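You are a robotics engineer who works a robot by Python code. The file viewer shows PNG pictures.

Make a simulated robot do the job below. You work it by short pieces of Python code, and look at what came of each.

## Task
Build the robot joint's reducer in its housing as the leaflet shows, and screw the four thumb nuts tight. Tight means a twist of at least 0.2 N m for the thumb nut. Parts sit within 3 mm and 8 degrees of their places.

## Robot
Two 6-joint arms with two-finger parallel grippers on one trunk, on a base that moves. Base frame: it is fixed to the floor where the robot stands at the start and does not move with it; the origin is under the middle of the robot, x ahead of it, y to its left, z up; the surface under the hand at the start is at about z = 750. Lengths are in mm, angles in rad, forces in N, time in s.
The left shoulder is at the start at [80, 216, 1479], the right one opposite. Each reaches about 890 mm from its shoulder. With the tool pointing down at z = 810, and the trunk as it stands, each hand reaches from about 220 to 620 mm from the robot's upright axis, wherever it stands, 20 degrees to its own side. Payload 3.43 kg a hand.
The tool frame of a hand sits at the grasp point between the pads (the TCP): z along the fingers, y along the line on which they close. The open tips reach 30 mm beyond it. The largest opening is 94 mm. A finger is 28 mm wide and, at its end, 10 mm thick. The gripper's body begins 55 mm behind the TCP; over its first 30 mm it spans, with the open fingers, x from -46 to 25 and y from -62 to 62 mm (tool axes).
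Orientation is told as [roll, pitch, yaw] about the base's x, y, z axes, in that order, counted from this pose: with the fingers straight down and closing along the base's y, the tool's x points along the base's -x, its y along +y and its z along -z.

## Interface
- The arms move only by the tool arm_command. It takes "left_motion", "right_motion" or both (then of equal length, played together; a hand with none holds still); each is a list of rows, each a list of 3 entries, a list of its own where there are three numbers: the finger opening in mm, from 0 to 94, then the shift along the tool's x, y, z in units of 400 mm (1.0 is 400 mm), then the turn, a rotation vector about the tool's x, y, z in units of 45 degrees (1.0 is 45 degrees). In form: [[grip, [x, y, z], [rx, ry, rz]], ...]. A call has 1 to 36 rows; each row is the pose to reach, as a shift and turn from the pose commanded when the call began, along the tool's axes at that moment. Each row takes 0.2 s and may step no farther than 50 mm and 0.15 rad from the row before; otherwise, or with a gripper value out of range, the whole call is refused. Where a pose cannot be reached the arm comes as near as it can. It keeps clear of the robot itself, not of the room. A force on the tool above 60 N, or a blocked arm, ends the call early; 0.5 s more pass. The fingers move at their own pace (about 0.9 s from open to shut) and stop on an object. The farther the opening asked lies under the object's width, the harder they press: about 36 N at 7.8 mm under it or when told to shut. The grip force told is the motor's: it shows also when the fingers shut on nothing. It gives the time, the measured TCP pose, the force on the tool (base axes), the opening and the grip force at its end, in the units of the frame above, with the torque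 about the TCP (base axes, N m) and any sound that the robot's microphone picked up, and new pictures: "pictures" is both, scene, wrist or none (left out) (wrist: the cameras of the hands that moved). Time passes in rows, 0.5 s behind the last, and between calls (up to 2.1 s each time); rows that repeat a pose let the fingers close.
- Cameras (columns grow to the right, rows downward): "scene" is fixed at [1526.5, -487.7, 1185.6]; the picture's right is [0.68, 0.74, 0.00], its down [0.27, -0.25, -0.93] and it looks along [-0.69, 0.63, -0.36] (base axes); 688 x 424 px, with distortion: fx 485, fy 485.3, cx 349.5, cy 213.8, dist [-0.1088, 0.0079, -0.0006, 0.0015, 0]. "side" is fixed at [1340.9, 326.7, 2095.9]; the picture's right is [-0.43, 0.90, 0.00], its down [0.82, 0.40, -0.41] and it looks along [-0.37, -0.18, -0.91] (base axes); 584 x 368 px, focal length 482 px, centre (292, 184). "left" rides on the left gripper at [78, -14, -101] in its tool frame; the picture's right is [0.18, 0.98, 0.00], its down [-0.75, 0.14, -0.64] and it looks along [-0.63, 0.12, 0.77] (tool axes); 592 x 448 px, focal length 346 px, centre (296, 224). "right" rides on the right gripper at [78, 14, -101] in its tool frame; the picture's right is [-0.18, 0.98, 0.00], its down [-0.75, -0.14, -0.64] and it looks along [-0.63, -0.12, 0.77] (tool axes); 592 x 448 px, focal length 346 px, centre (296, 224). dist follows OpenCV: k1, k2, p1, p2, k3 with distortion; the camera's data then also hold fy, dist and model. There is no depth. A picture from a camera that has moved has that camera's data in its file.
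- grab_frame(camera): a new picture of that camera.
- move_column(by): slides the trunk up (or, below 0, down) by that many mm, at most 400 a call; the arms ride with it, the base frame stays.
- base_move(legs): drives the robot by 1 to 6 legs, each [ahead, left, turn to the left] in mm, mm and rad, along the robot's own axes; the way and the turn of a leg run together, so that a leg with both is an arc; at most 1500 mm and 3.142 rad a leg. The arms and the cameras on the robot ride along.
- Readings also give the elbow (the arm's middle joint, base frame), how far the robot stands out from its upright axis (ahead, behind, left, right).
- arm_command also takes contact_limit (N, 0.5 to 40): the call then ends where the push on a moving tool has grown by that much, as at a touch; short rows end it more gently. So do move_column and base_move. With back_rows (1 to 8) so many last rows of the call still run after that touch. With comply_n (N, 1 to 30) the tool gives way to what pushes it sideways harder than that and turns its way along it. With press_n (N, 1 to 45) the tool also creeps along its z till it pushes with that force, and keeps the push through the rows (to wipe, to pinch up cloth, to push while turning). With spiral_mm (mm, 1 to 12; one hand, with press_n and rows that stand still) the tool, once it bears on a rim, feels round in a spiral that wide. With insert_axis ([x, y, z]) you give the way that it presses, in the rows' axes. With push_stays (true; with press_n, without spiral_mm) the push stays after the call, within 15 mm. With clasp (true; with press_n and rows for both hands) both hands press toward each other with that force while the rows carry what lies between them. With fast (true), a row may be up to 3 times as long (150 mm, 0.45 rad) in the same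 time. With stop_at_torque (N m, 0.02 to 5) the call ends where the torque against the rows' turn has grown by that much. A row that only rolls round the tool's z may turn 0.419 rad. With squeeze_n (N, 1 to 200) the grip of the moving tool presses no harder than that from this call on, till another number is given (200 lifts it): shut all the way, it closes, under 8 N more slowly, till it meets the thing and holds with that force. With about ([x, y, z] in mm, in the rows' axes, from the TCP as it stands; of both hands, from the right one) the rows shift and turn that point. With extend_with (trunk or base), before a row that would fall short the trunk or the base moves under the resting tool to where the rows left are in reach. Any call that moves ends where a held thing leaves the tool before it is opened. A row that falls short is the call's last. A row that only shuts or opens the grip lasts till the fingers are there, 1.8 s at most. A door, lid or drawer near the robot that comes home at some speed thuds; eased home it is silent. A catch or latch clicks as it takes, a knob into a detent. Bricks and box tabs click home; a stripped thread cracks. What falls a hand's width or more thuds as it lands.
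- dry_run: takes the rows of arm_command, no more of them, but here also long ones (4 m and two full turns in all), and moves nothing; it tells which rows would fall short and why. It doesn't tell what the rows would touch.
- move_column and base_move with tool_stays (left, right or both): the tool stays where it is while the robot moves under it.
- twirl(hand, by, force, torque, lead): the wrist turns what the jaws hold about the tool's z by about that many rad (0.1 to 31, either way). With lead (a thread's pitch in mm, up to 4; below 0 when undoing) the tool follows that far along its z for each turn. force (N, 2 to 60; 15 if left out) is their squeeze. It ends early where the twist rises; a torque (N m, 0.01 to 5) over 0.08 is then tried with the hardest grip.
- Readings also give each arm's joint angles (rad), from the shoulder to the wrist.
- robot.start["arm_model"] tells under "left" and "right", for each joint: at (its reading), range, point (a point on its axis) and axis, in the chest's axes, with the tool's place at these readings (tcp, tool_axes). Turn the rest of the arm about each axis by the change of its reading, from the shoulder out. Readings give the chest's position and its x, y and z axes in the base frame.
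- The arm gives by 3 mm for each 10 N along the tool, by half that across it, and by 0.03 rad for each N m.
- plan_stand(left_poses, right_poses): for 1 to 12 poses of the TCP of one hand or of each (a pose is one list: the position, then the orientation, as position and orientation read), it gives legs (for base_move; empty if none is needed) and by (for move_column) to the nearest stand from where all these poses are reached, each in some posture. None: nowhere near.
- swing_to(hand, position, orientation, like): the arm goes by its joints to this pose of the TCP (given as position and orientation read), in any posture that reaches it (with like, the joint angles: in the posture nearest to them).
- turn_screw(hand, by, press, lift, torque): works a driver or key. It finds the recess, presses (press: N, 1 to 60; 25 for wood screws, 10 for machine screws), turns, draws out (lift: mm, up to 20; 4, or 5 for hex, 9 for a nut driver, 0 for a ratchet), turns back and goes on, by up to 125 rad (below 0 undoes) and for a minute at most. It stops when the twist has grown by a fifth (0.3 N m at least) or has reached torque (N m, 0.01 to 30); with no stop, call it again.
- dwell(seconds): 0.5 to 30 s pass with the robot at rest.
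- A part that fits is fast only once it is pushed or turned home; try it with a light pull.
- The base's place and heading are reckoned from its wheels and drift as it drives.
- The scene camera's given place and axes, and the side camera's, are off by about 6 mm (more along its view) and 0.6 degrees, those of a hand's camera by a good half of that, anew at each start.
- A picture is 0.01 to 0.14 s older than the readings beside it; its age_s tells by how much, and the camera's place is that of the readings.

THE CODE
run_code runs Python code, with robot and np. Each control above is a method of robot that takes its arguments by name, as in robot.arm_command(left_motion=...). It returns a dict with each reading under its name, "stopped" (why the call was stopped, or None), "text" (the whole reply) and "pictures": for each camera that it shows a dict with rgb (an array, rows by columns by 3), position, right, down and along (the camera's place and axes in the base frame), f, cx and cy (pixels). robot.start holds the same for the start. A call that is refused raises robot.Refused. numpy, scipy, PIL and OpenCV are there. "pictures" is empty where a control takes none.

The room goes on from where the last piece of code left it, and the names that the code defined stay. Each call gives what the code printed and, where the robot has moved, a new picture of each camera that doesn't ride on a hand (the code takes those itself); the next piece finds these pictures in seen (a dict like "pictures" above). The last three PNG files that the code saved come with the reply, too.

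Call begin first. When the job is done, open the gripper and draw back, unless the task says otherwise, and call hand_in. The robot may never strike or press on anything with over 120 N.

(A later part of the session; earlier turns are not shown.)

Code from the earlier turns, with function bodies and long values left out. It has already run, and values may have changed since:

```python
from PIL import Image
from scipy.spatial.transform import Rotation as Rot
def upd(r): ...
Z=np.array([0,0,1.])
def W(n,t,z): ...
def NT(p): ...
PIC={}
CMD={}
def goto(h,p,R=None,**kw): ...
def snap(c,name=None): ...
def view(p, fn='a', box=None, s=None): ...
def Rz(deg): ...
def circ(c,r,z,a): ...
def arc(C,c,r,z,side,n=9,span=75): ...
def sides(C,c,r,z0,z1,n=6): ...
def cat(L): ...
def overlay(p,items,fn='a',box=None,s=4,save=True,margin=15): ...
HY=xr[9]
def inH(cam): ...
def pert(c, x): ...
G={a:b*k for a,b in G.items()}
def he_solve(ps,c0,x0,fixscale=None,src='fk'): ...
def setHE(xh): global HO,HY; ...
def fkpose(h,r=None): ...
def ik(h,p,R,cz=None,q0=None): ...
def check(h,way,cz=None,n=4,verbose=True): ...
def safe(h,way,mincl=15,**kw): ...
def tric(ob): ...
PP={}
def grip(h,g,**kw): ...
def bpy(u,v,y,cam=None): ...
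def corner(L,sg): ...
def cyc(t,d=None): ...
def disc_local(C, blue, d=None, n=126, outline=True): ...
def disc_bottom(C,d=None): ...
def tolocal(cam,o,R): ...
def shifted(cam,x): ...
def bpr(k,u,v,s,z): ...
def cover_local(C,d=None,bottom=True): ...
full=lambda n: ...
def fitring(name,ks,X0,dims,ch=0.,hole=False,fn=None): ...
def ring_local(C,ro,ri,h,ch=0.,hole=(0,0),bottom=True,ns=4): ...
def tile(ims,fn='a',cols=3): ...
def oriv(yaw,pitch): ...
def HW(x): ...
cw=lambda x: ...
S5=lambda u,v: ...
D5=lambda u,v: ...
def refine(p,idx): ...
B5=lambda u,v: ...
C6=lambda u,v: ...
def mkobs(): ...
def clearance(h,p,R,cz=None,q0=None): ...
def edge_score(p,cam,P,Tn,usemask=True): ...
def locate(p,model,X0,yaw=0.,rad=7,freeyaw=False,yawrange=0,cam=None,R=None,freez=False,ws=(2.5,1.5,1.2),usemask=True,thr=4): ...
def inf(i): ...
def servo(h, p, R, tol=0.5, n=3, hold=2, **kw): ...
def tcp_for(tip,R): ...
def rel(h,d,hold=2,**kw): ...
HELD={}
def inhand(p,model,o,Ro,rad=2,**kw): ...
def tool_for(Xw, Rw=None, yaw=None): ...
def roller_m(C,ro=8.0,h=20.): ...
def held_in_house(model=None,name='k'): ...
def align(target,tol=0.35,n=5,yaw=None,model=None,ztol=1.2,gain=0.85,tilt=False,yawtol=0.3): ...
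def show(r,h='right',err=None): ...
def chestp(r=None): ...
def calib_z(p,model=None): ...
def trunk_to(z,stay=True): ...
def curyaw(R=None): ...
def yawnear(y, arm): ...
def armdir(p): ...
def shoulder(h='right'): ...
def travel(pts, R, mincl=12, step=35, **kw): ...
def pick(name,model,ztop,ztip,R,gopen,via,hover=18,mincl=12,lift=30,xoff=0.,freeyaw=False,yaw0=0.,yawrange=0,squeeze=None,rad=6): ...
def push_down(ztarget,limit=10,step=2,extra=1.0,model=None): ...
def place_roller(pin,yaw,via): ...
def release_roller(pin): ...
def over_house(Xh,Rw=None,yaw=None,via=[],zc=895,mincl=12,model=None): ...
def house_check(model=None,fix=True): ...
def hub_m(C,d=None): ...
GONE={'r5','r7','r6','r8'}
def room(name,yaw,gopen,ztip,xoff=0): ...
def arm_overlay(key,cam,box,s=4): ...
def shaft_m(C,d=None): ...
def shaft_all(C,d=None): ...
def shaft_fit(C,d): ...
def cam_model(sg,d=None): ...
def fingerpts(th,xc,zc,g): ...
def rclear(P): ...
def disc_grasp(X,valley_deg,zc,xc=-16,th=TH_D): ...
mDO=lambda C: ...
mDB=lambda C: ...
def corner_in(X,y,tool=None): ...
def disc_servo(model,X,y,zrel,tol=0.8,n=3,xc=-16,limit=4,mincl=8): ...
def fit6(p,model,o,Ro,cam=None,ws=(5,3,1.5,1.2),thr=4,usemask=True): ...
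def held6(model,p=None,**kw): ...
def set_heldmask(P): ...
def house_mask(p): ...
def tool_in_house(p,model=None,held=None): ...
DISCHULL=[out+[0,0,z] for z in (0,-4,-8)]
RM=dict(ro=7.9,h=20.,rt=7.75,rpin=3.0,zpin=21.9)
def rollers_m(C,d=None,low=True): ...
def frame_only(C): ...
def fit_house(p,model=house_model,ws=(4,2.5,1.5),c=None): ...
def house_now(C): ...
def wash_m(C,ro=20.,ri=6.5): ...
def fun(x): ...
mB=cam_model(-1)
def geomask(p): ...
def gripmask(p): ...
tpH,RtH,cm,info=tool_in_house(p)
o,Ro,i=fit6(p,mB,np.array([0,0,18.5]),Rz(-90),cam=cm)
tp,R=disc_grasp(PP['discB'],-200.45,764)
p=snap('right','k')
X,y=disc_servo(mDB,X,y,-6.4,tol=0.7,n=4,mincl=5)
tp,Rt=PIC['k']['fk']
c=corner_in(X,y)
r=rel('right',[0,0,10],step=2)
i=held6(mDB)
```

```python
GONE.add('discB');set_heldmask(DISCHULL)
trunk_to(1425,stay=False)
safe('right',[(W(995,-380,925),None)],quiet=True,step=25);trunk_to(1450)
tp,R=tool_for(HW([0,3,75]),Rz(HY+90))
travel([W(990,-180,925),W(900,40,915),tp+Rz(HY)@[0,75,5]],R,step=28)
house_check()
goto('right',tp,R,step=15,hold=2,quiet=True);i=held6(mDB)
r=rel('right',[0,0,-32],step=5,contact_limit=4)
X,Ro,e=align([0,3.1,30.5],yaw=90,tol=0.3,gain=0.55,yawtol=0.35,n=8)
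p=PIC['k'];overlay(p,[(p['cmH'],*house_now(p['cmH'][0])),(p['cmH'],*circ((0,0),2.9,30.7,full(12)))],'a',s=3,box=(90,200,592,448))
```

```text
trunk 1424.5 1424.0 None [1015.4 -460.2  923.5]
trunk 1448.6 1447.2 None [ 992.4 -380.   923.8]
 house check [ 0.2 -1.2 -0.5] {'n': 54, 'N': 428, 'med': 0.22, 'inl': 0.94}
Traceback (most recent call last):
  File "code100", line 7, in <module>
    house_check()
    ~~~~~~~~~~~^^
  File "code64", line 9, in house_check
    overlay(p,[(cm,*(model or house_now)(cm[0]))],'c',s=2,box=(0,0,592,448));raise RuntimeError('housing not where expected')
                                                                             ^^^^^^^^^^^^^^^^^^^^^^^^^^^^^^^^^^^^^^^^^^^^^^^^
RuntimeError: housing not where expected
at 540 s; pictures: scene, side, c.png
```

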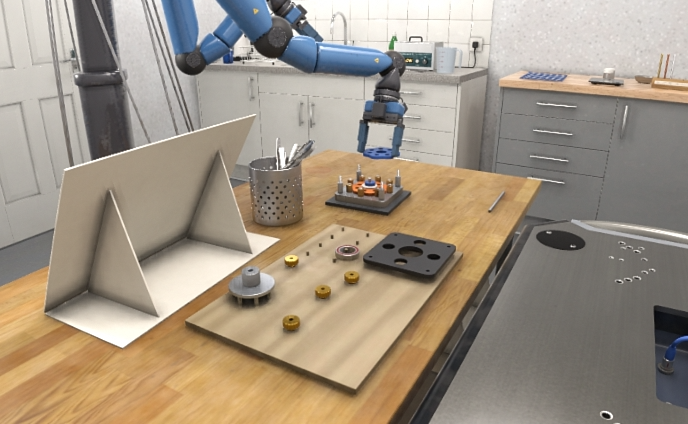

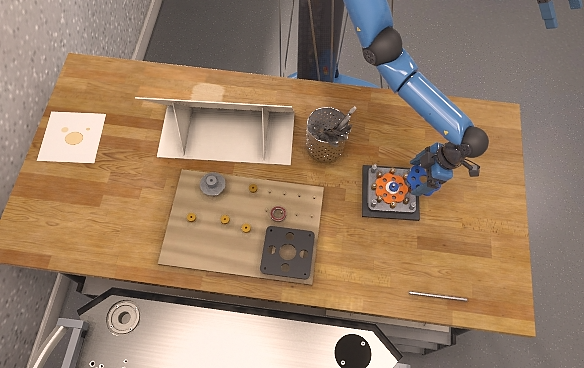

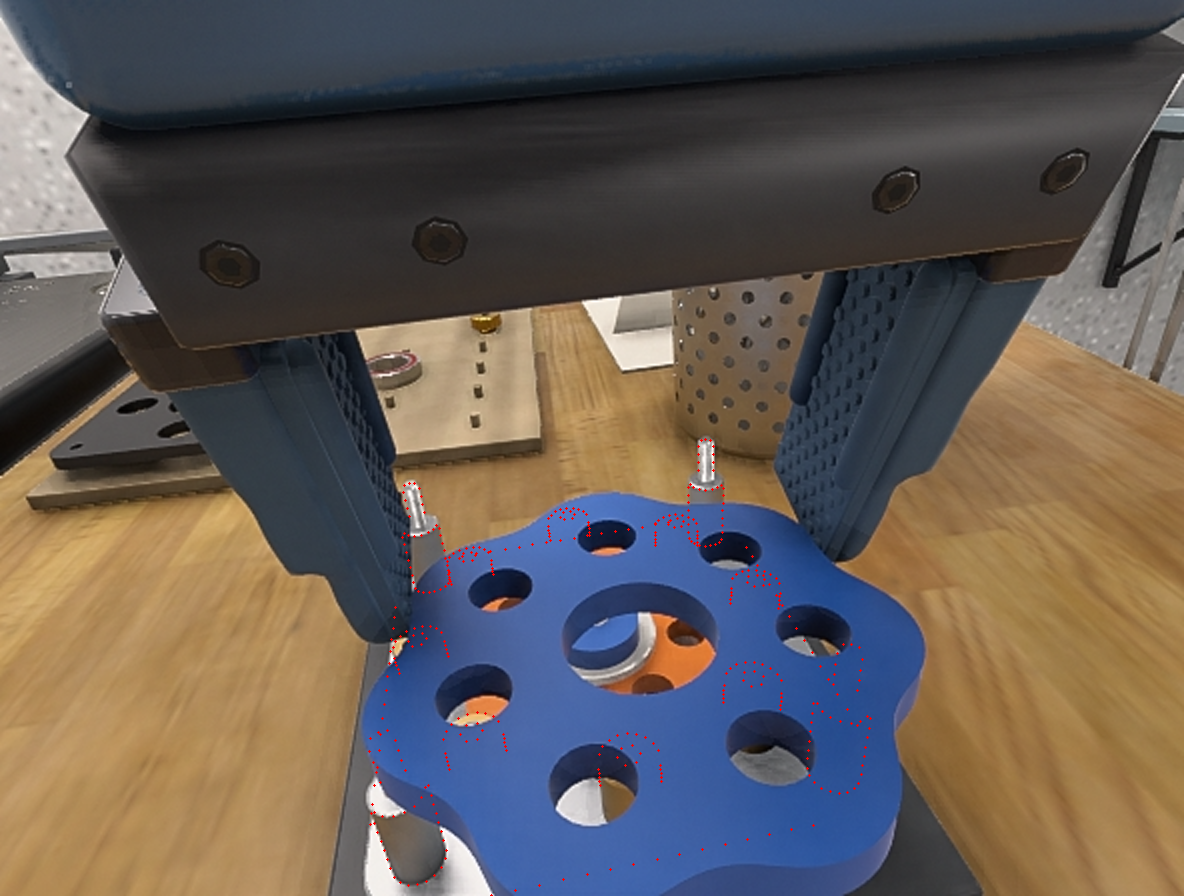

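```python
import inspect
goto('right',tp,R,step=15,hold=2,quiet=True); held6(mDB)
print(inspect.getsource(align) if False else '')
view(PIC['k'] if 'k' in PIC else snap('right','k'),'a')
```

```text
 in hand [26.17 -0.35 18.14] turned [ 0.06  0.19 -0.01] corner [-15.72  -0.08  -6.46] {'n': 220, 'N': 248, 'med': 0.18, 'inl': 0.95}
at 541 s; pictures: scene, side, a.png
```

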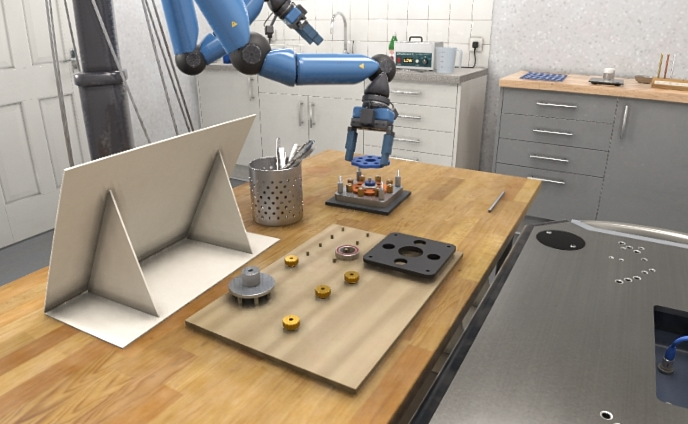

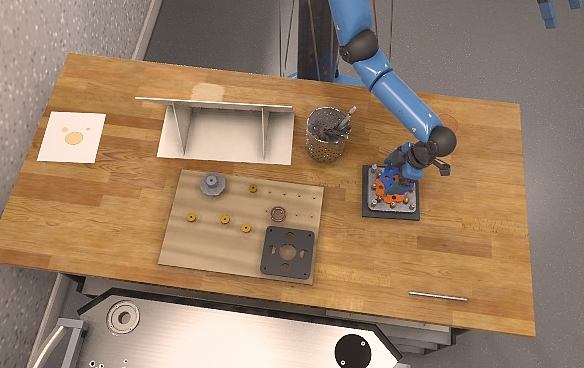

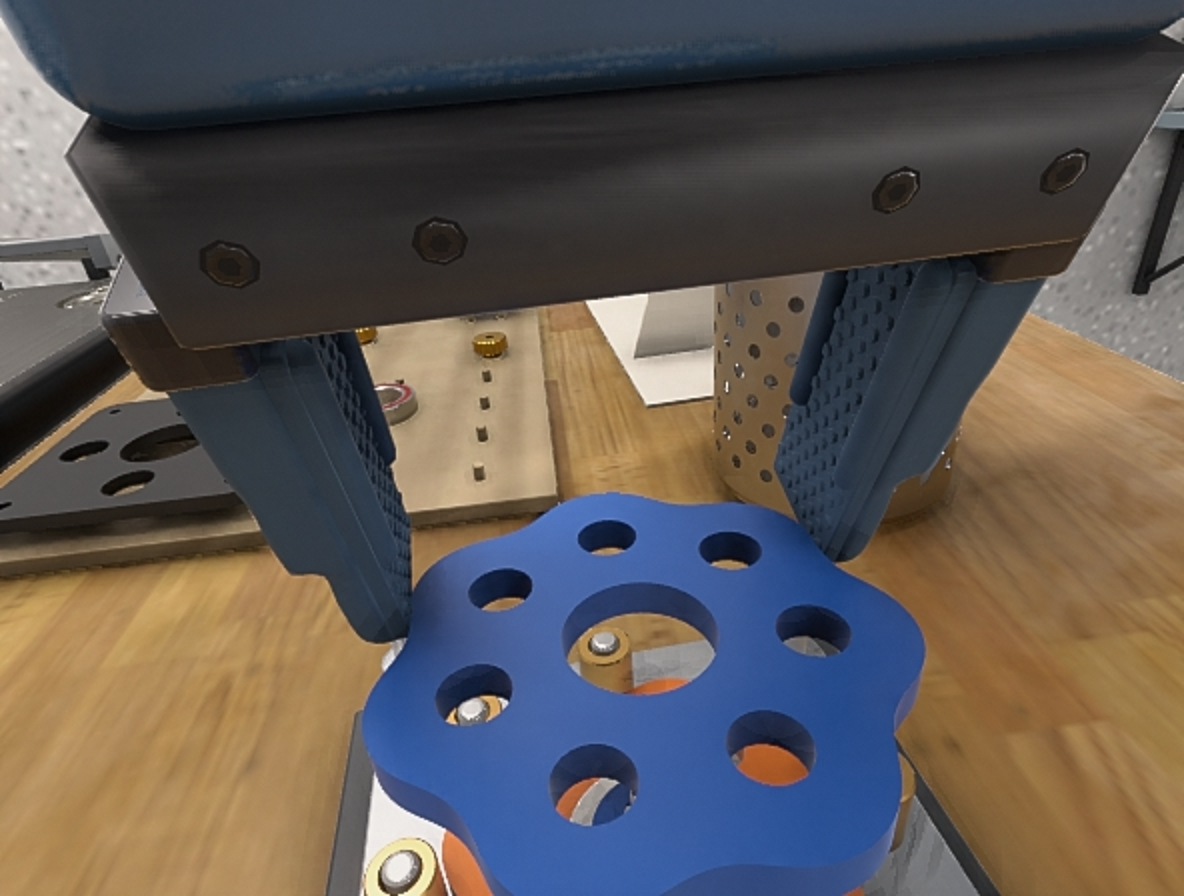

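```python
r=rel('right',[0,0,-32],step=5,contact_limit=4)
X,Ro,info,p=held_in_house();print(X.round(2),inf(info))
overlay(p,[(p['cmH'],*house_now(p['cmH'][0]))],'a',s=2,box=(0,0,592,448))
```

```text
right NT [761.4 100.6 853.2] rpy [  0.1 -21.8 -68.3] F(H) [-0.2 -0.2 -0.8] Tq [-0.03, -0.02, -0.01] w 83.6 g 35.6 {}
[-0.94  1.82 44.74] {'n': 51, 'N': 428, 'med': 0.18, 'inl': 0.84}
at 543 s; pictures: scene, side, a.png
```

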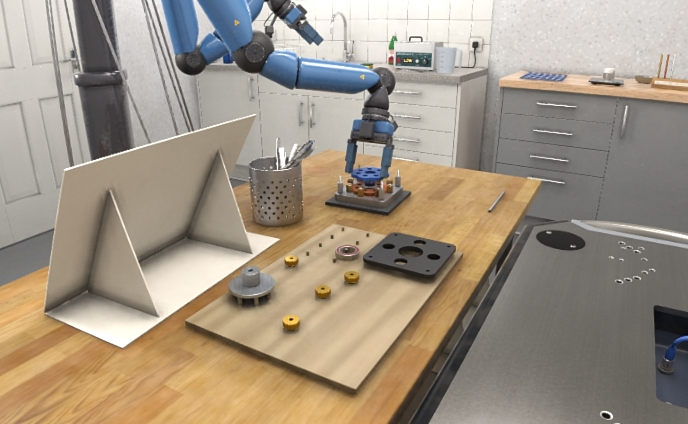

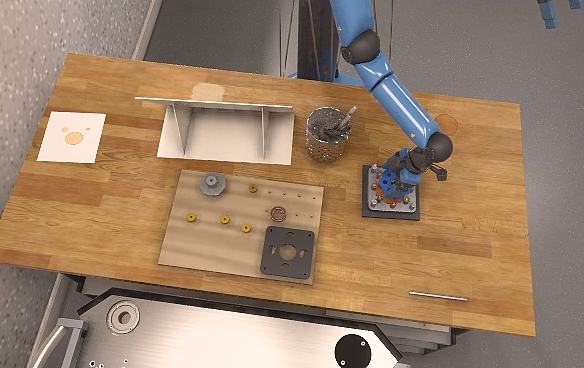

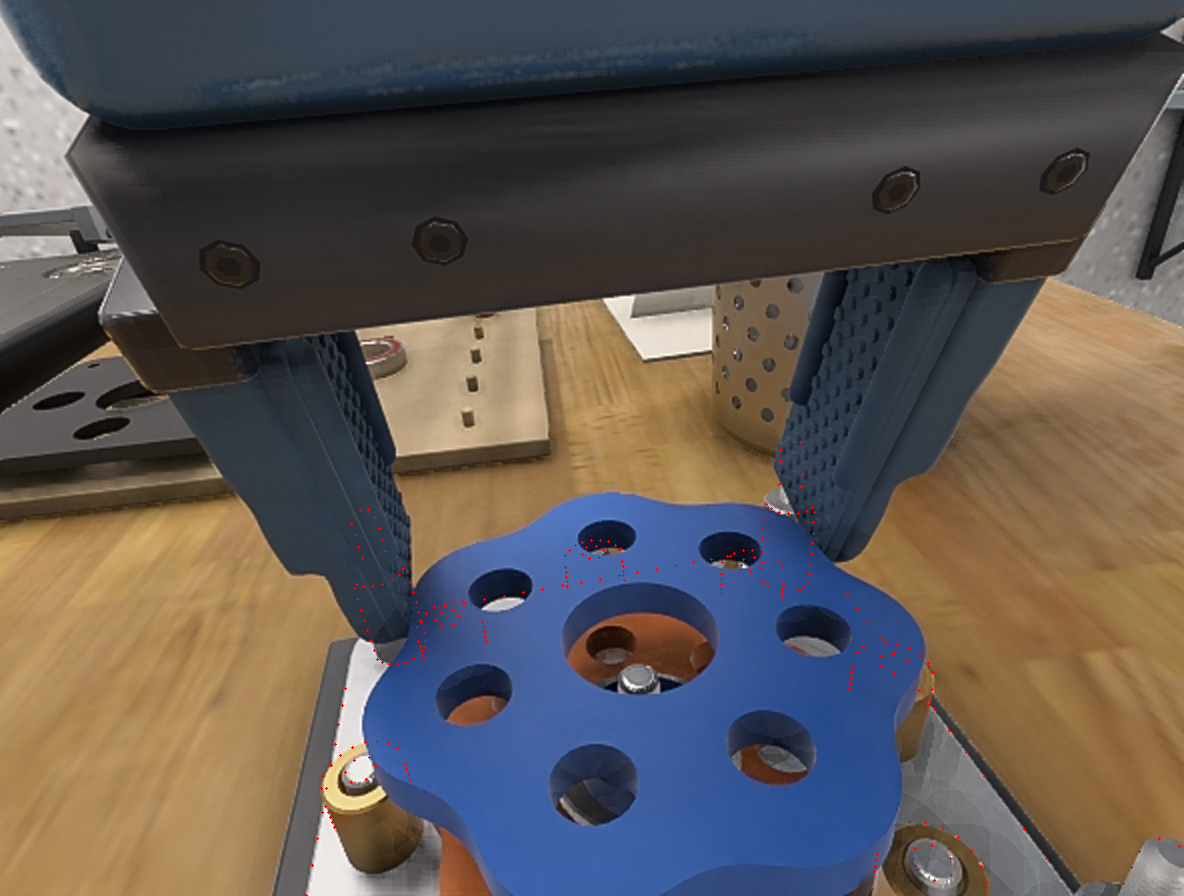

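```python
r=rel('right',Rz(HY)@[0.9,1.2,-10],step=3,contact_limit=4)
X,Ro,info,p=held_in_house();print(X.round(2),inf(info), np.degrees(np.arctan2(Ro[1,0],Ro[0,0])))
overlay(p,[(p['cmH'],*house_now(p['cmH'][0]))],'a',s=2,box=(0,0,592,448))
```

```text
right NT [761.8 102.5 842.6] rpy [  0.2 -21.7 -68.3] F(H) [ 0.5 -0.4 -0.5] Tq [-0.01, 0.0, -0.01] w 83.6 g 36.0 {}
[-0.47  3.17 33.78] {'n': 67, 'N': 428, 'med': 0.19, 'inl': 0.87} 90.33588980642861
at 545 s; pictures: scene, side, a.png
```

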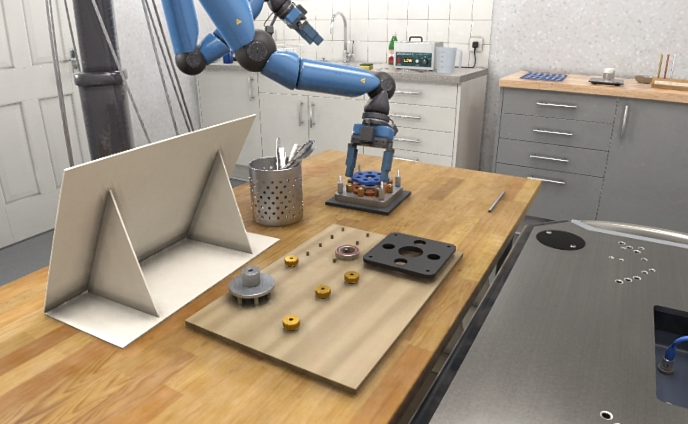

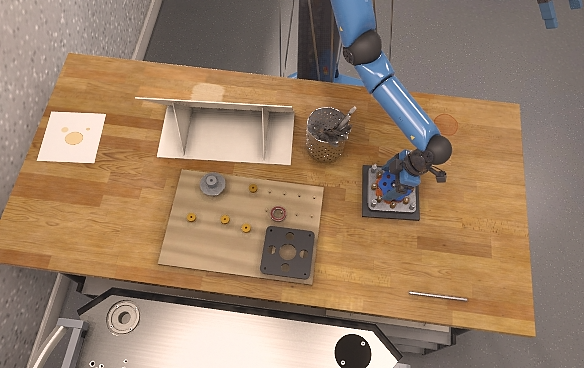

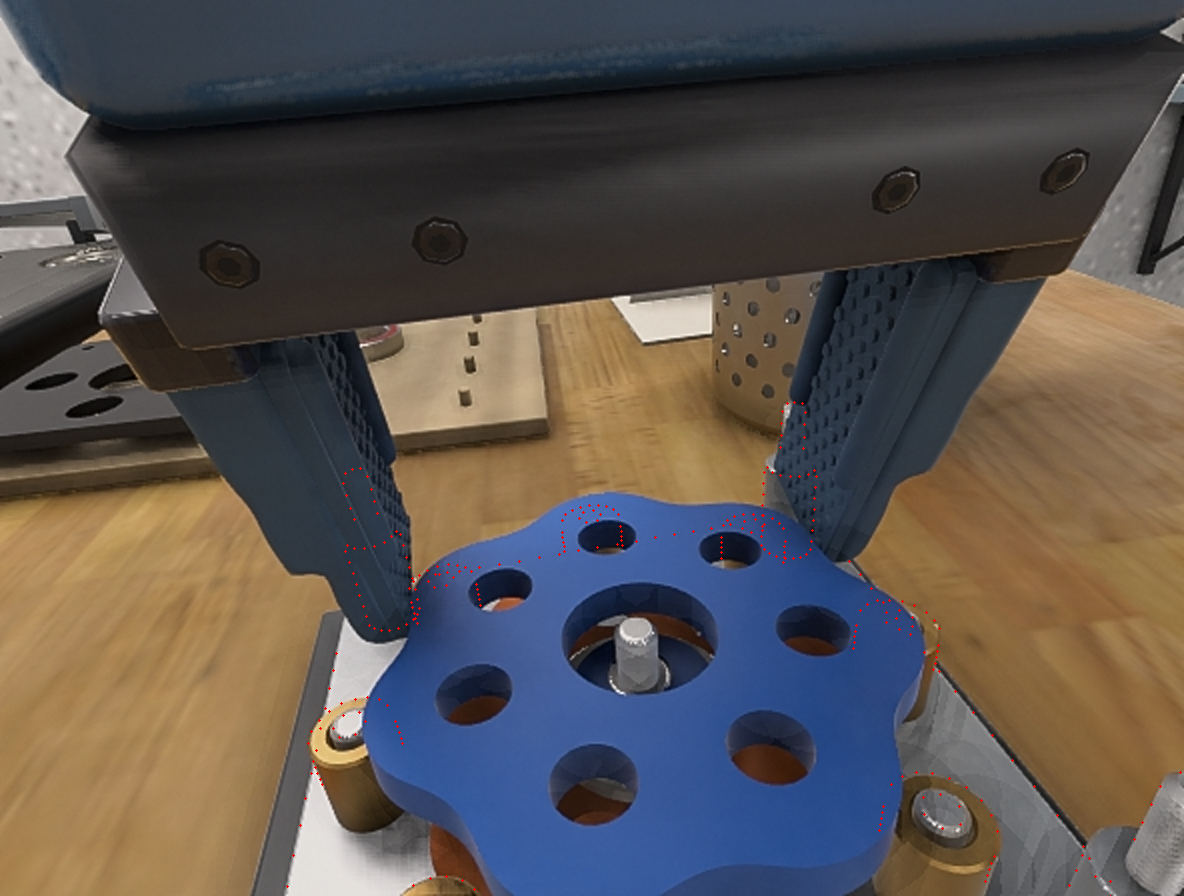

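```python
align([0,3.1,30.5],yaw=90,tol=0.3,gain=0.55,yawtol=0.35,n=8)
X,r=push_down(25,limit=3,extra=0,step=1); held6(mDB,PIC['k'])
p=PIC['k'];overlay(p,[(p['cmH'],*house_now(p['cmH'][0]))],'a',s=2,box=(0,0,592,448))
```

```text
e [ 0.47 -0.07 -3.29] eyaw -0.34 tilt [-0.17  0.49] {'n': 68, 'N': 428, 'med': 0.19, 'inl': 0.85}
  e [-0.17 -0.14 -0.12] eyaw 0.16 tilt [-0.09  0.29] {'n': 80, 'N': 428, 'med': 0.21, 'inl': 0.84}
right NT [763.1 103.  836.5] rpy [  0.2 -21.7 -68.8] F(H) [-0.7  0.5 -0.5] Tq [0.0, 0.02, -0.05] w 83.6 g 35.5 {'stopped': 'stopped in row 6 (right hand'}
 now [ 0.66  3.47 27.49] {'n': 95, 'N': 428, 'med': 0.24, 'inl': 0.81}
 in hand [26.19 -0.36 18.09] turned [ 0.03 -0.08 -0.02] corner [-15.76  -0.09  -6.48] {'n': 219, 'N': 248, 'med': 0.17, 'inl': 0.96}
at 547 s; pictures: scene, side, a.png
```

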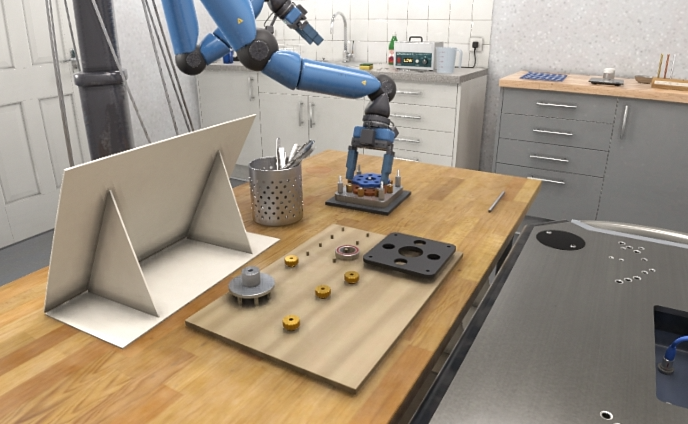

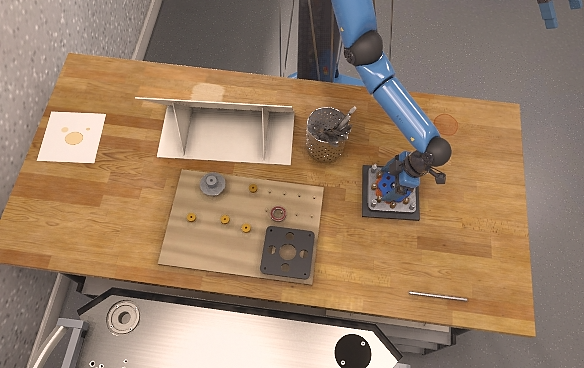

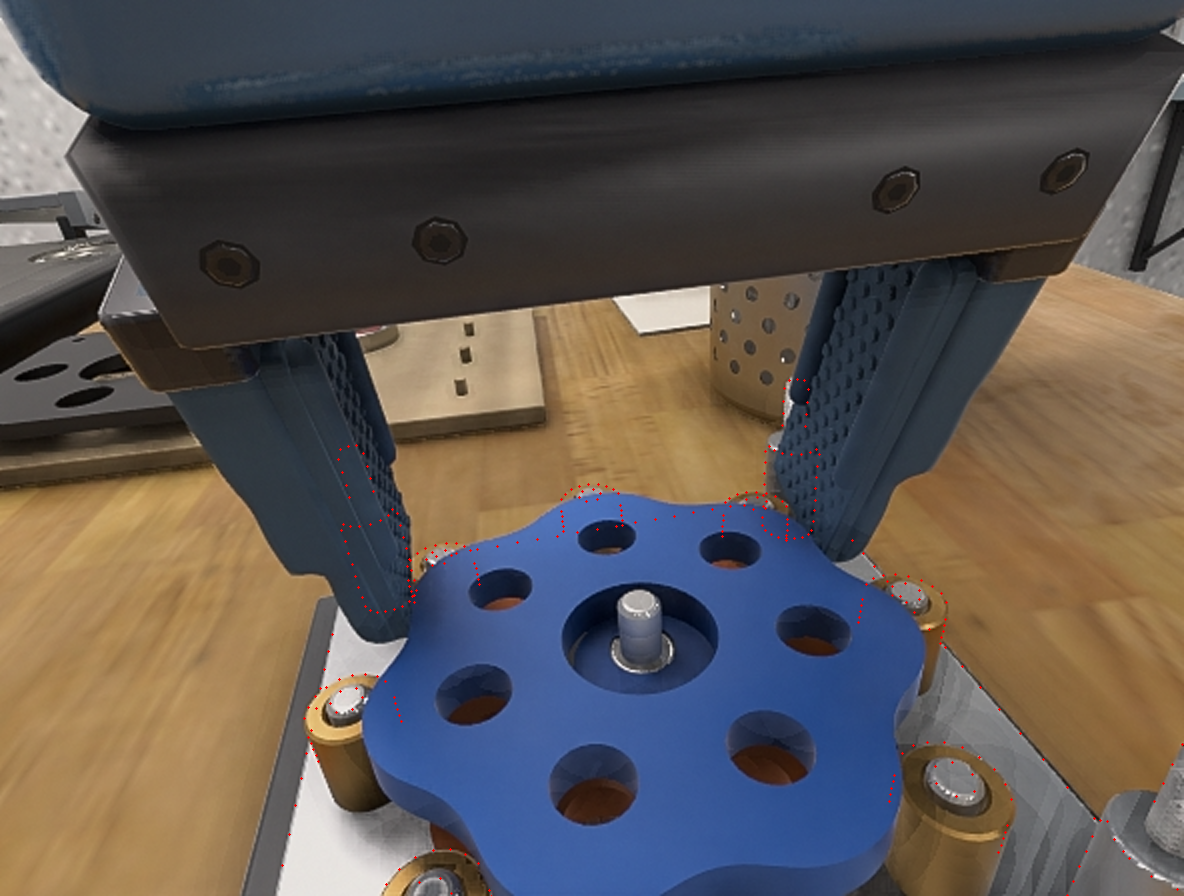

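```python
print(r['text'][:600])
rel('right',[0,0,1.2],quiet=True)
align([0,3.0,28.8],yaw=90,tol=0.25,gain=0.55,yawtol=0.35,n=8)
X,r=push_down(25,limit=3,extra=0,step=0.7); held6(mDB,PIC['k'])
print(r['stopped'])
p=PIC['k'];overlay(p,[(p['cmH'],*house_now(p['cmH'][0]))],'a',s=2,box=(0,0,592,448))
```

```text
time: 547.3
left_position: [191.4, 557.0, 1146.0]
left_orientation: [-0.002, -0.788, 1.149]
left_contact_force: [0.9, 0.3, -0.2]
left_wrist_torque: [0.01, 0.0, 0.02]
left_width: 94.1
left_grasp_force: 0.0
left_joint angles: [0.108, 0.005, 0.0, 2.375, 0.089, -1.597, -0.086]
left_elbow: [56.7, 191.5, 1087.8]
right_position: [692.2, 335.2, 836.0]
right_orientation: [0.003, -0.381, -1.199]
right_contact_force: [-0.8, 0.2, -0.5]
right_wrist_torque: [0.0, 0.02, -0.05]
right_width: 83.6
right_grasp_force: 35.5
right_joint angles: [0.072, 0.4, 0.0, 0.96, -0.284, -1.614, 2.316]
right_elbow: [522.6, 140
  e [ 0.39  0.03 -0.17] eyaw 0.21 tilt [-0.21  0.3 ] {'n': 87, 'N': 428, 'med': 0.22, 'inl': 0.76}
  e [-1.43  0.16  0.55] eyaw 0.27 tilt [-0.27  0.3 ] {'n': 87, 'N': 428, 'med': 0.22, 'inl': 0.83}
  e [ 0.08 -0.31 -0.32] eyaw -0.36 tilt [-0.25  0.42] {'n': 84, 'N': 428, 'med': 0.24, 'inl': 0.77}
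  e [-0.54 -0.4  -0.72] eyaw 0.23 tilt [-0.23  0.34] {'n': 81, 'N': 428, 'med': 0.23, 'inl': 0.81}
  e [-0.51 -0.48  0.91] eyaw -0.22 tilt [-0.24  0.25] {'n': 89, 'N': 428, 'med': 0.19, 'inl': 0.81}
  e [ 0.08 -0.06 -0.01] eyaw 0.25 tilt [-0.15  0.21] {'n': 87, 'N': 428, 'med': 0.26, 'inl': 0.76}
right NT [762.3 102.2 835.5] rpy [  0.  -21.9 -68.8] F(H) [ 0.1 -1.   1.5] Tq [-0.02, 0.04, -0.01] w 83.6 g 36.1 {'stopped': 'stopped in row 5 (right hand'}
 now [ 0.23  3.24 27.52] {'n': 92, 'N': 428, 'med': 0.21, 'inl': 0.79}
 in hand [26.21 -0.36 18.05] turned [0. 0. 0.] corner [-15.8   -0.09  -6.51] {'n': 219, 'N': 248, 'med': 0.16, 'inl': 0.96}
stopped in row 5 (right hand): the force on the tool changed by as much as was asked; the commanded pose now lies on the row's line, as far along as the tool got
at 553 s; pictures: scene, side, a.png
```

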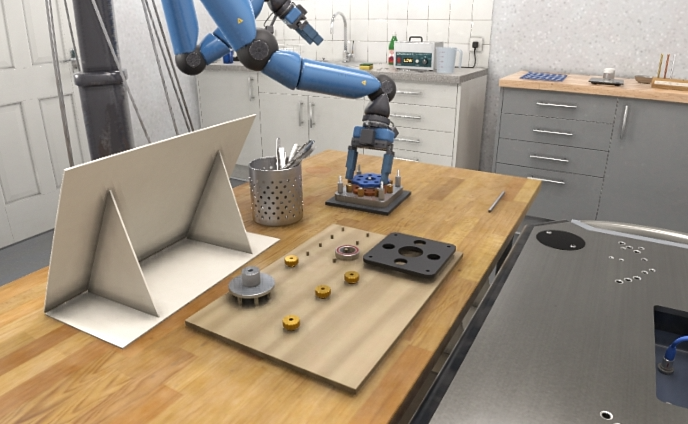

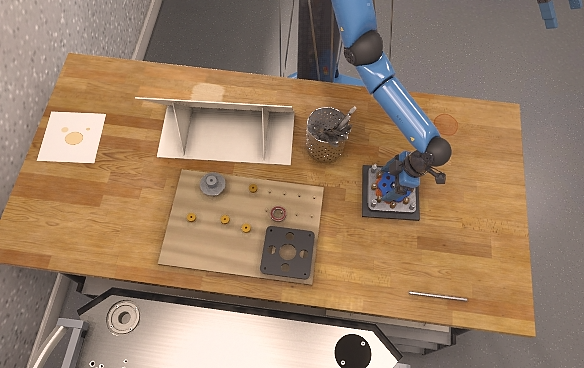

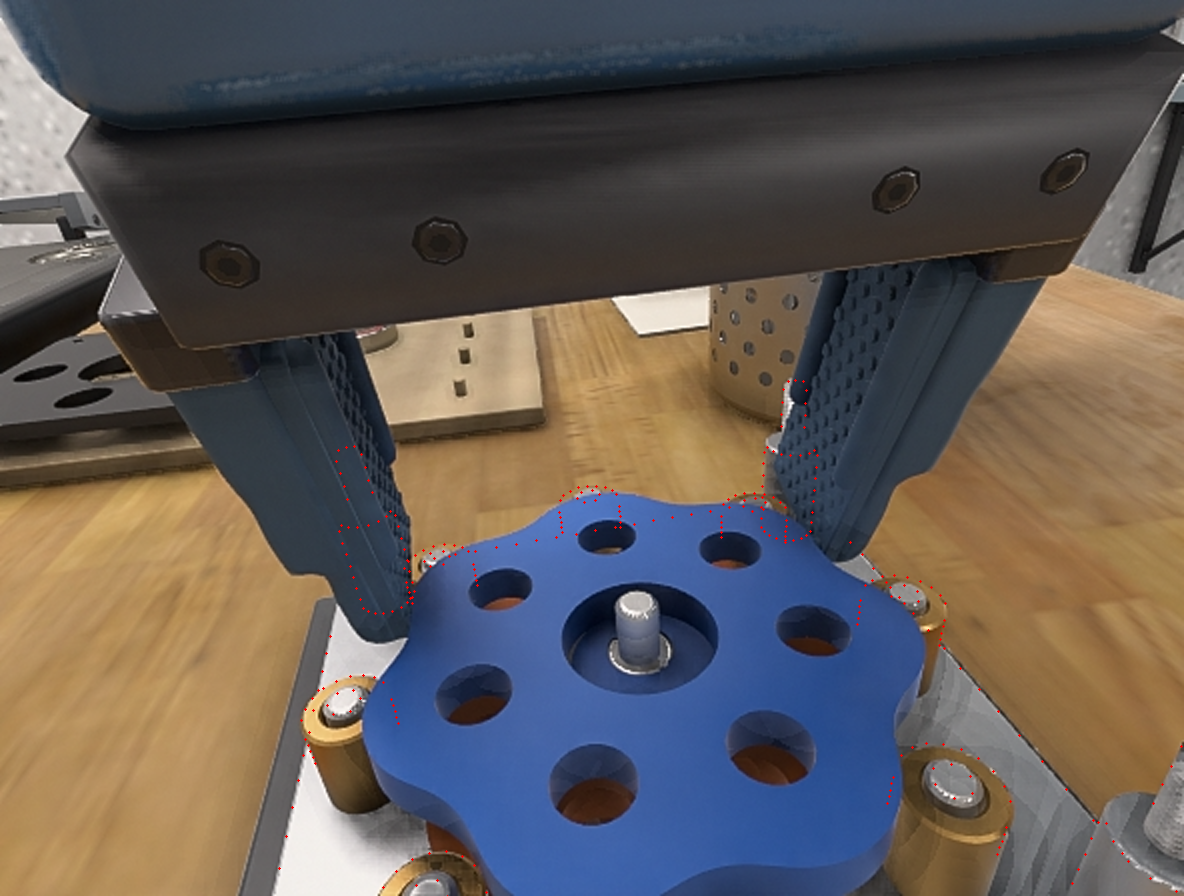

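```python
def meanFT(n=3,s=1.0):
    Fs=[];Ts=[]
    for _ in range(n):
        r=robot.dwell(seconds=s);upd(r);Fs.append(r['right_contact_force']);Ts.append(r['right_wrist_torque'])
    return Rz(-HY)@np.mean(Fs,0),Rz(-HY)@np.mean(Ts,0)
F1,T1=meanFT();print(F1.round(2),T1.round(3))
p=snap('right','k');X,Ro,info,p=held_in_house();print(X.round(2),np.degrees(np.cross(Ro[:,2],Z))[:2].round(2),np.degrees(np.arctan2(Ro[1,0],Ro[0,0])))
view(p,'a',(260,270,380,360),10)
```

```text
[0.2  0.06 1.03] [0.001 0.011 0.003]
[-0.49  3.08 27.49] [-0.19  0.2 ] 89.71217433839169
at 556 s; pictures: scene, side, a.png
```

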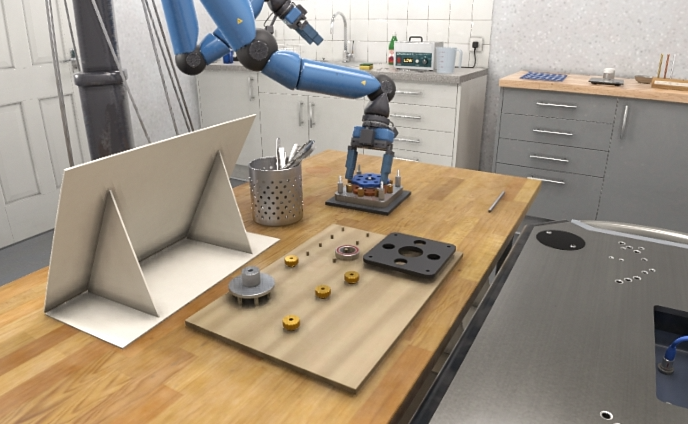

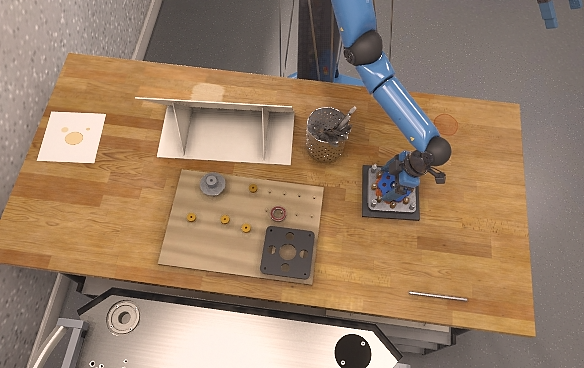

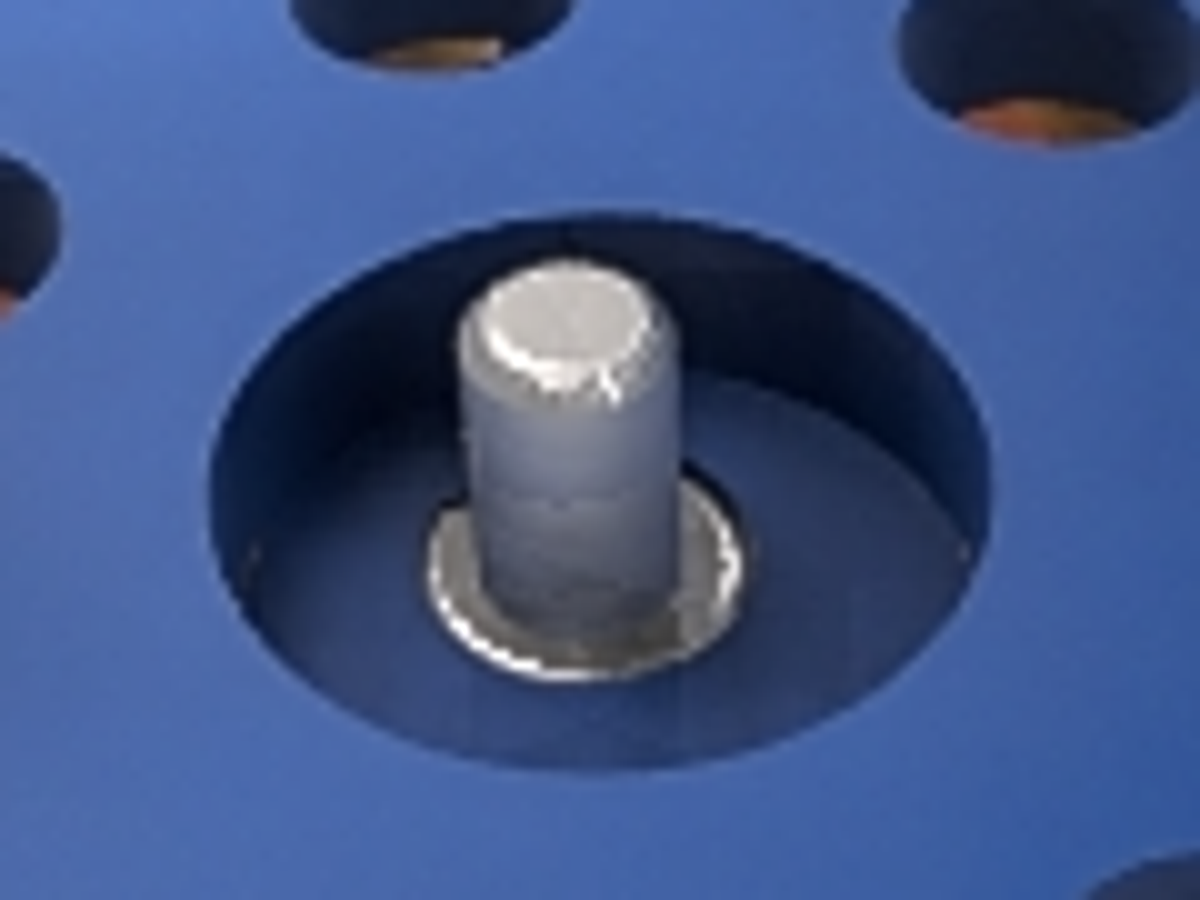

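```python
print(G,RM)
def shaft_m(C):
    c=np.zeros(2);g=G
    return cat([sides(C,c,g['r2'],22,28.5,6),arc(C,c,g['r2'],g['h2']-g['ch'],'far',7,70),circ(c,g['r2']-1.0,g['h2'],full(10))])
p=PIC['k'];cm=p['cmH']
Xs,y,i=locate(p,shaft_m,[0,0,0],rad=0,cam=cm,usemask=False,ws=(2,1.5,1.2));print(Xs.round(2),inf(i))
im1=overlay(p,[(cm,*shaft_m(cm[0])),(cm,*circ([0,0],5.7,19,full(24))),(cm,*circ([0,3],14,19,full(40)))],box=(260,270,380,360),s=8,save=False)
im2=overlay(p,[(cm,*rollers_m(cm[0],low=False))],box=(130,220,530,448),s=3,save=False)
Image.fromarray(im1).save('a.png');Image.fromarray(im2).save('b.png')
```

```text
{'Rp': 55.0, 'rp': 3.9472161118629905, 'hp': 21.535849095538516, 'ch': 1.0476190476190477, 'S': 56.011735602592935, 'rq': 6.922710446729685, 'hq': 26.717337887215376, 'rs': 2.922288993948815, 'hs': 44.4137239026618, 'r1': 4.819047619047619, 'h1': 20.952380952380953, 'r2': 3.919200173588009, 'h2': 29.33913679076942, 'a': 69.37546758671874} {'ro': 7.87, 'h': 19.9, 'rt': 7.8, 'rpin': 2.892530174365052, 'zpin': 21.349523651967466}
[-0.34 -0.86  0.  ] {'n': 19, 'N': 29, 'med': 0.42, 'inl': 0.79}
at 556 s; pictures: a.png, b.png
```

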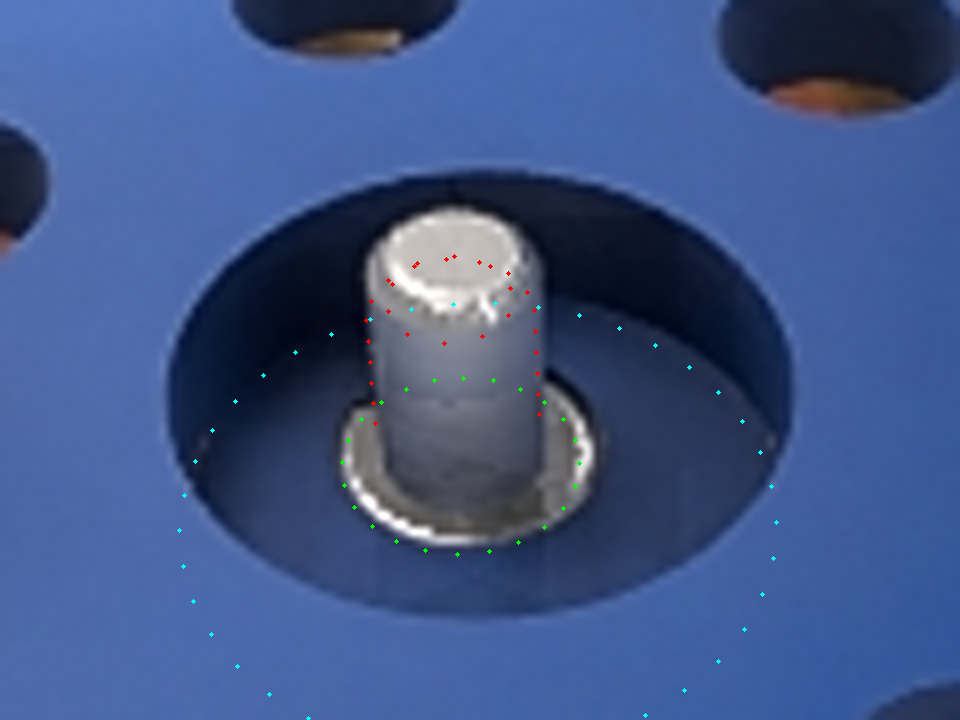

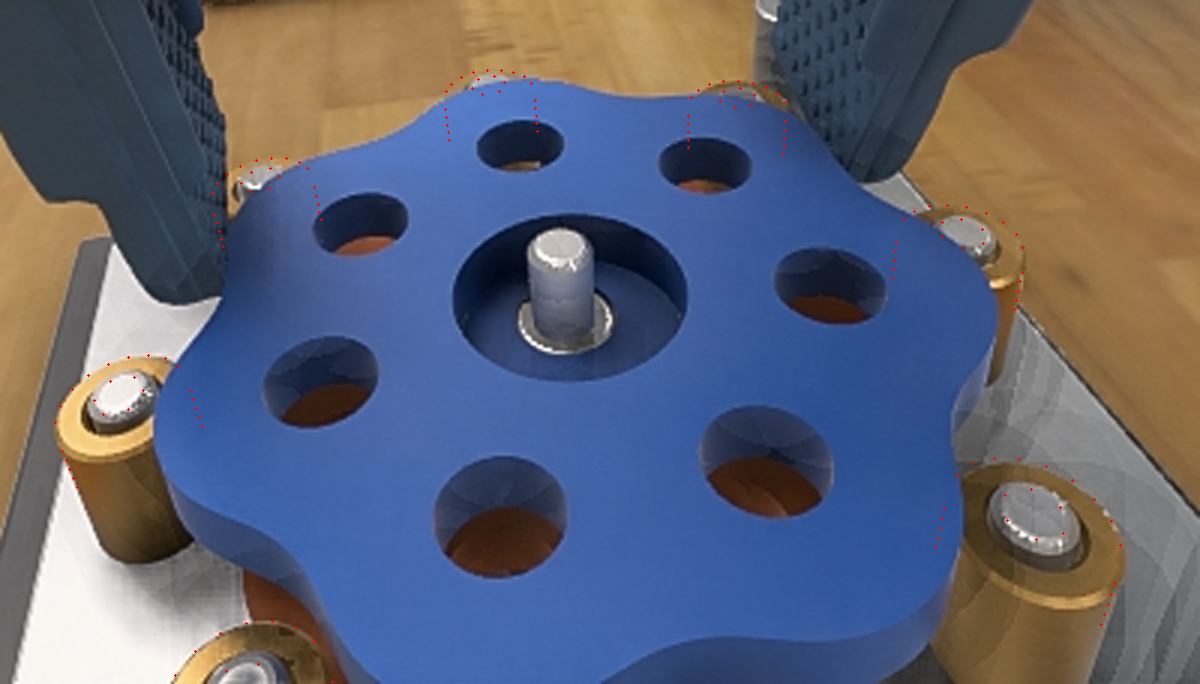

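```python
r=rel('right',[0,0,-2.0],step=0.4,hold=1,contact_limit=4);print(r['stopped'])
F1,T1=meanFT(2);print(F1.round(2),T1.round(3))
X,Ro,info,p=held_in_house();held6(mDB,p);print(X.round(2),inf(info))
view(p,'a',(130,220,530,448),3)
```

```text
right NT [761.8 103.  836.3] rpy [  0.1 -21.8 -68.8] F(H) [0.2 0.  0.9] Tq [0.03, -0.02, 0.01] w 83.6 g 35.7 {'stopped': 'stopped in row 6 (right hand'}
stopped in row 6 (right hand): the force on the tool changed by as much as was asked; the commanded pose now lies on the row's line, as far along as the tool got
[0.35 0.07 1.  ] [-0.025  0.005  0.005]
 in hand [26.21 -0.36 18.05] turned [-0.03  0.01  0.01] corner [-15.8   -0.09  -6.52] {'n': 218, 'N': 248, 'med': 0.16, 'inl': 0.98}
[-0.52  3.25 27.52] {'n': 101, 'N': 428, 'med': 0.26, 'inl': 0.79}
at 560 s; pictures: scene, side, a.png
```

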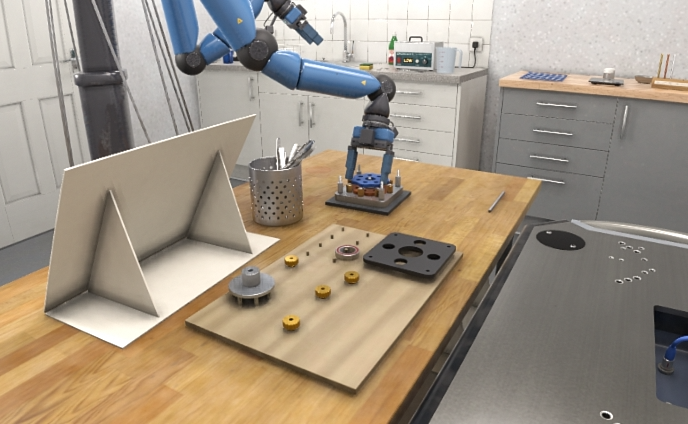

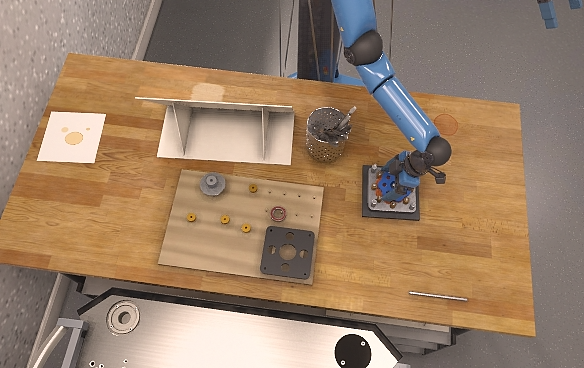

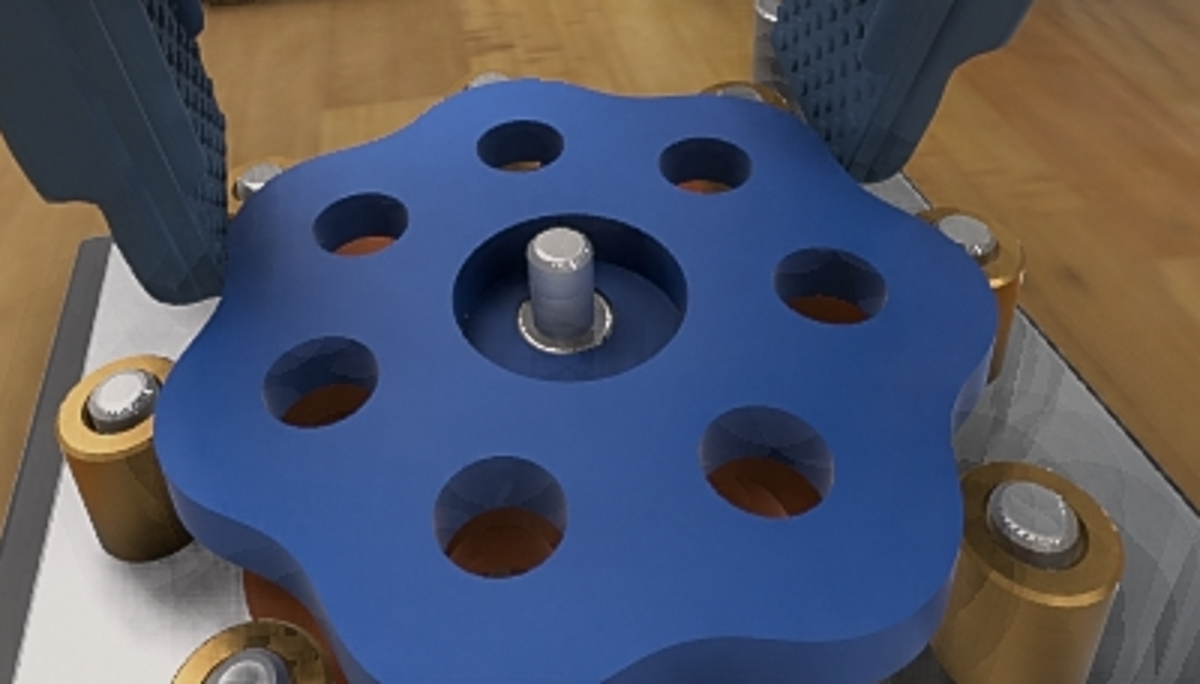

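```python
r=rel('right',[0,0,-0.9],step=0.3,hold=1)
F1,T1=meanFT(6,0.6);print(F1.round(2),T1.round(3))
X,Ro,info,p=held_in_house();held6(mDB,p);print(X.round(2),inf(info))
tpH=X-Ro@HELD['R'].T@HELD['o']
r=rel('right',[0,0,2.4],step=0.8,hold=1)
F0,T0=meanFT(6,0.6);print(F0.round(2),T0.round(3))
dF,dT=F1-F0,T1-T0
zc=19.5-tpH[2]
print('tcp',tpH.round(1),'dF',dF.round(2),'contact',(tpH[:2]+[(zc*dF[0]-dT[1]*1000)/dF[2],(dT[0]*1000+zc*dF[1])/dF[2]]).round(1))
```

```text
right NT [761.7 102.9 835.5] rpy [  0.  -21.9 -68.7] F(H) [-0.4 -0.   3.4] Tq [-0.04, 0.04, -0.01] w 83.6 g 35.4 {}
[-0.42 -0.1   3.73] [-0.005  0.029 -0.002]
 in hand [26.22 -0.36 18.02] turned [-0.   -0.02 -0.  ] corner [-15.82  -0.08  -6.53] {'n': 219, 'N': 248, 'med': 0.17, 'inl': 0.95}
[-0.37  3.58 27.45] {'n': 104, 'N': 428, 'med': 0.23, 'inl': 0.78}
right NT [761.  102.2 836.8] rpy [  0.  -21.9 -68.7] F(H) [-0.3 -0.6 -1. ] Tq [0.02, 0.0, -0.02] w 83.6 g 35.8 {}
[-0.12  0.15 -0.4 ] [-0.008  0.003  0.   ]
tcp [ -0.4 -14.   54. ] dF [-0.3  -0.26  4.13] contact [ -4.1 -11.1]
at 569 s; pictures: scene, side
```

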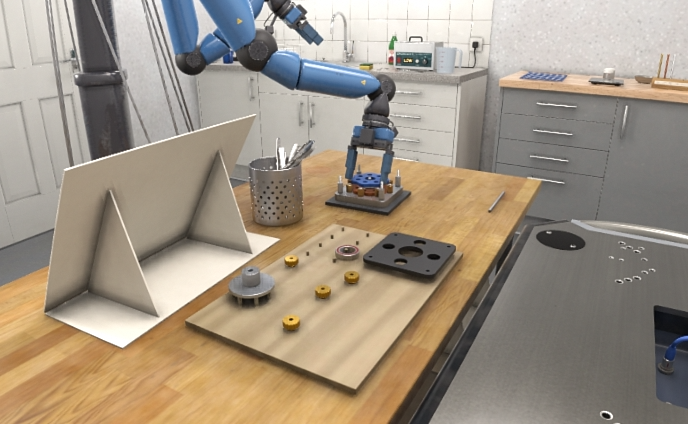

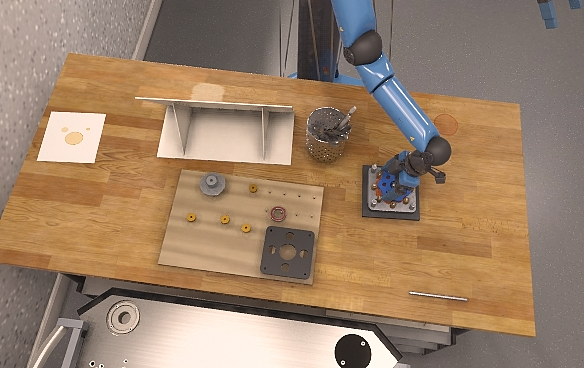

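```python
align([-0.4,2.5,28.6],yaw=90,tol=0.25,gain=0.5,yawtol=0.4,n=6)
X,r=push_down(25,limit=3,extra=0,step=0.6); held6(mDB,PIC['k'])
print(r['stopped'])
view(PIC['k'],'a',(130,220,530,448),3)
```

```text
Traceback (most recent call last):
  File "code84", line 6, in house_mask
    gripmask(p)
    ~~~~~~~~^^^
  File "code91", line 12, in gripmask
    if 'mask' not in p: p['mask']=geomask(p)
                                  ~~~~~~~^^^
  File "code91", line 7, in geomask
    cv2.fillConvexPoly(m,cv2.convexHull(np.round(pj(cam,P)).astype(np.int32)),1)
                                                 ~~^^^^^^^
  File "code23", line 10, in pj
    Y=(np.asarray(X)-cam[0])@cam[1];return np.stack([296+F0*Y[...,0]/Y[...,2],224+F0*Y[...,1]/Y[...,2]],-1)
                                                         ~~^~~~~~~~~
ValueError: operands could not be broadcast together with shapes (3,) (8,)
at 569 s; pictures: none, as the robot has not moved
```

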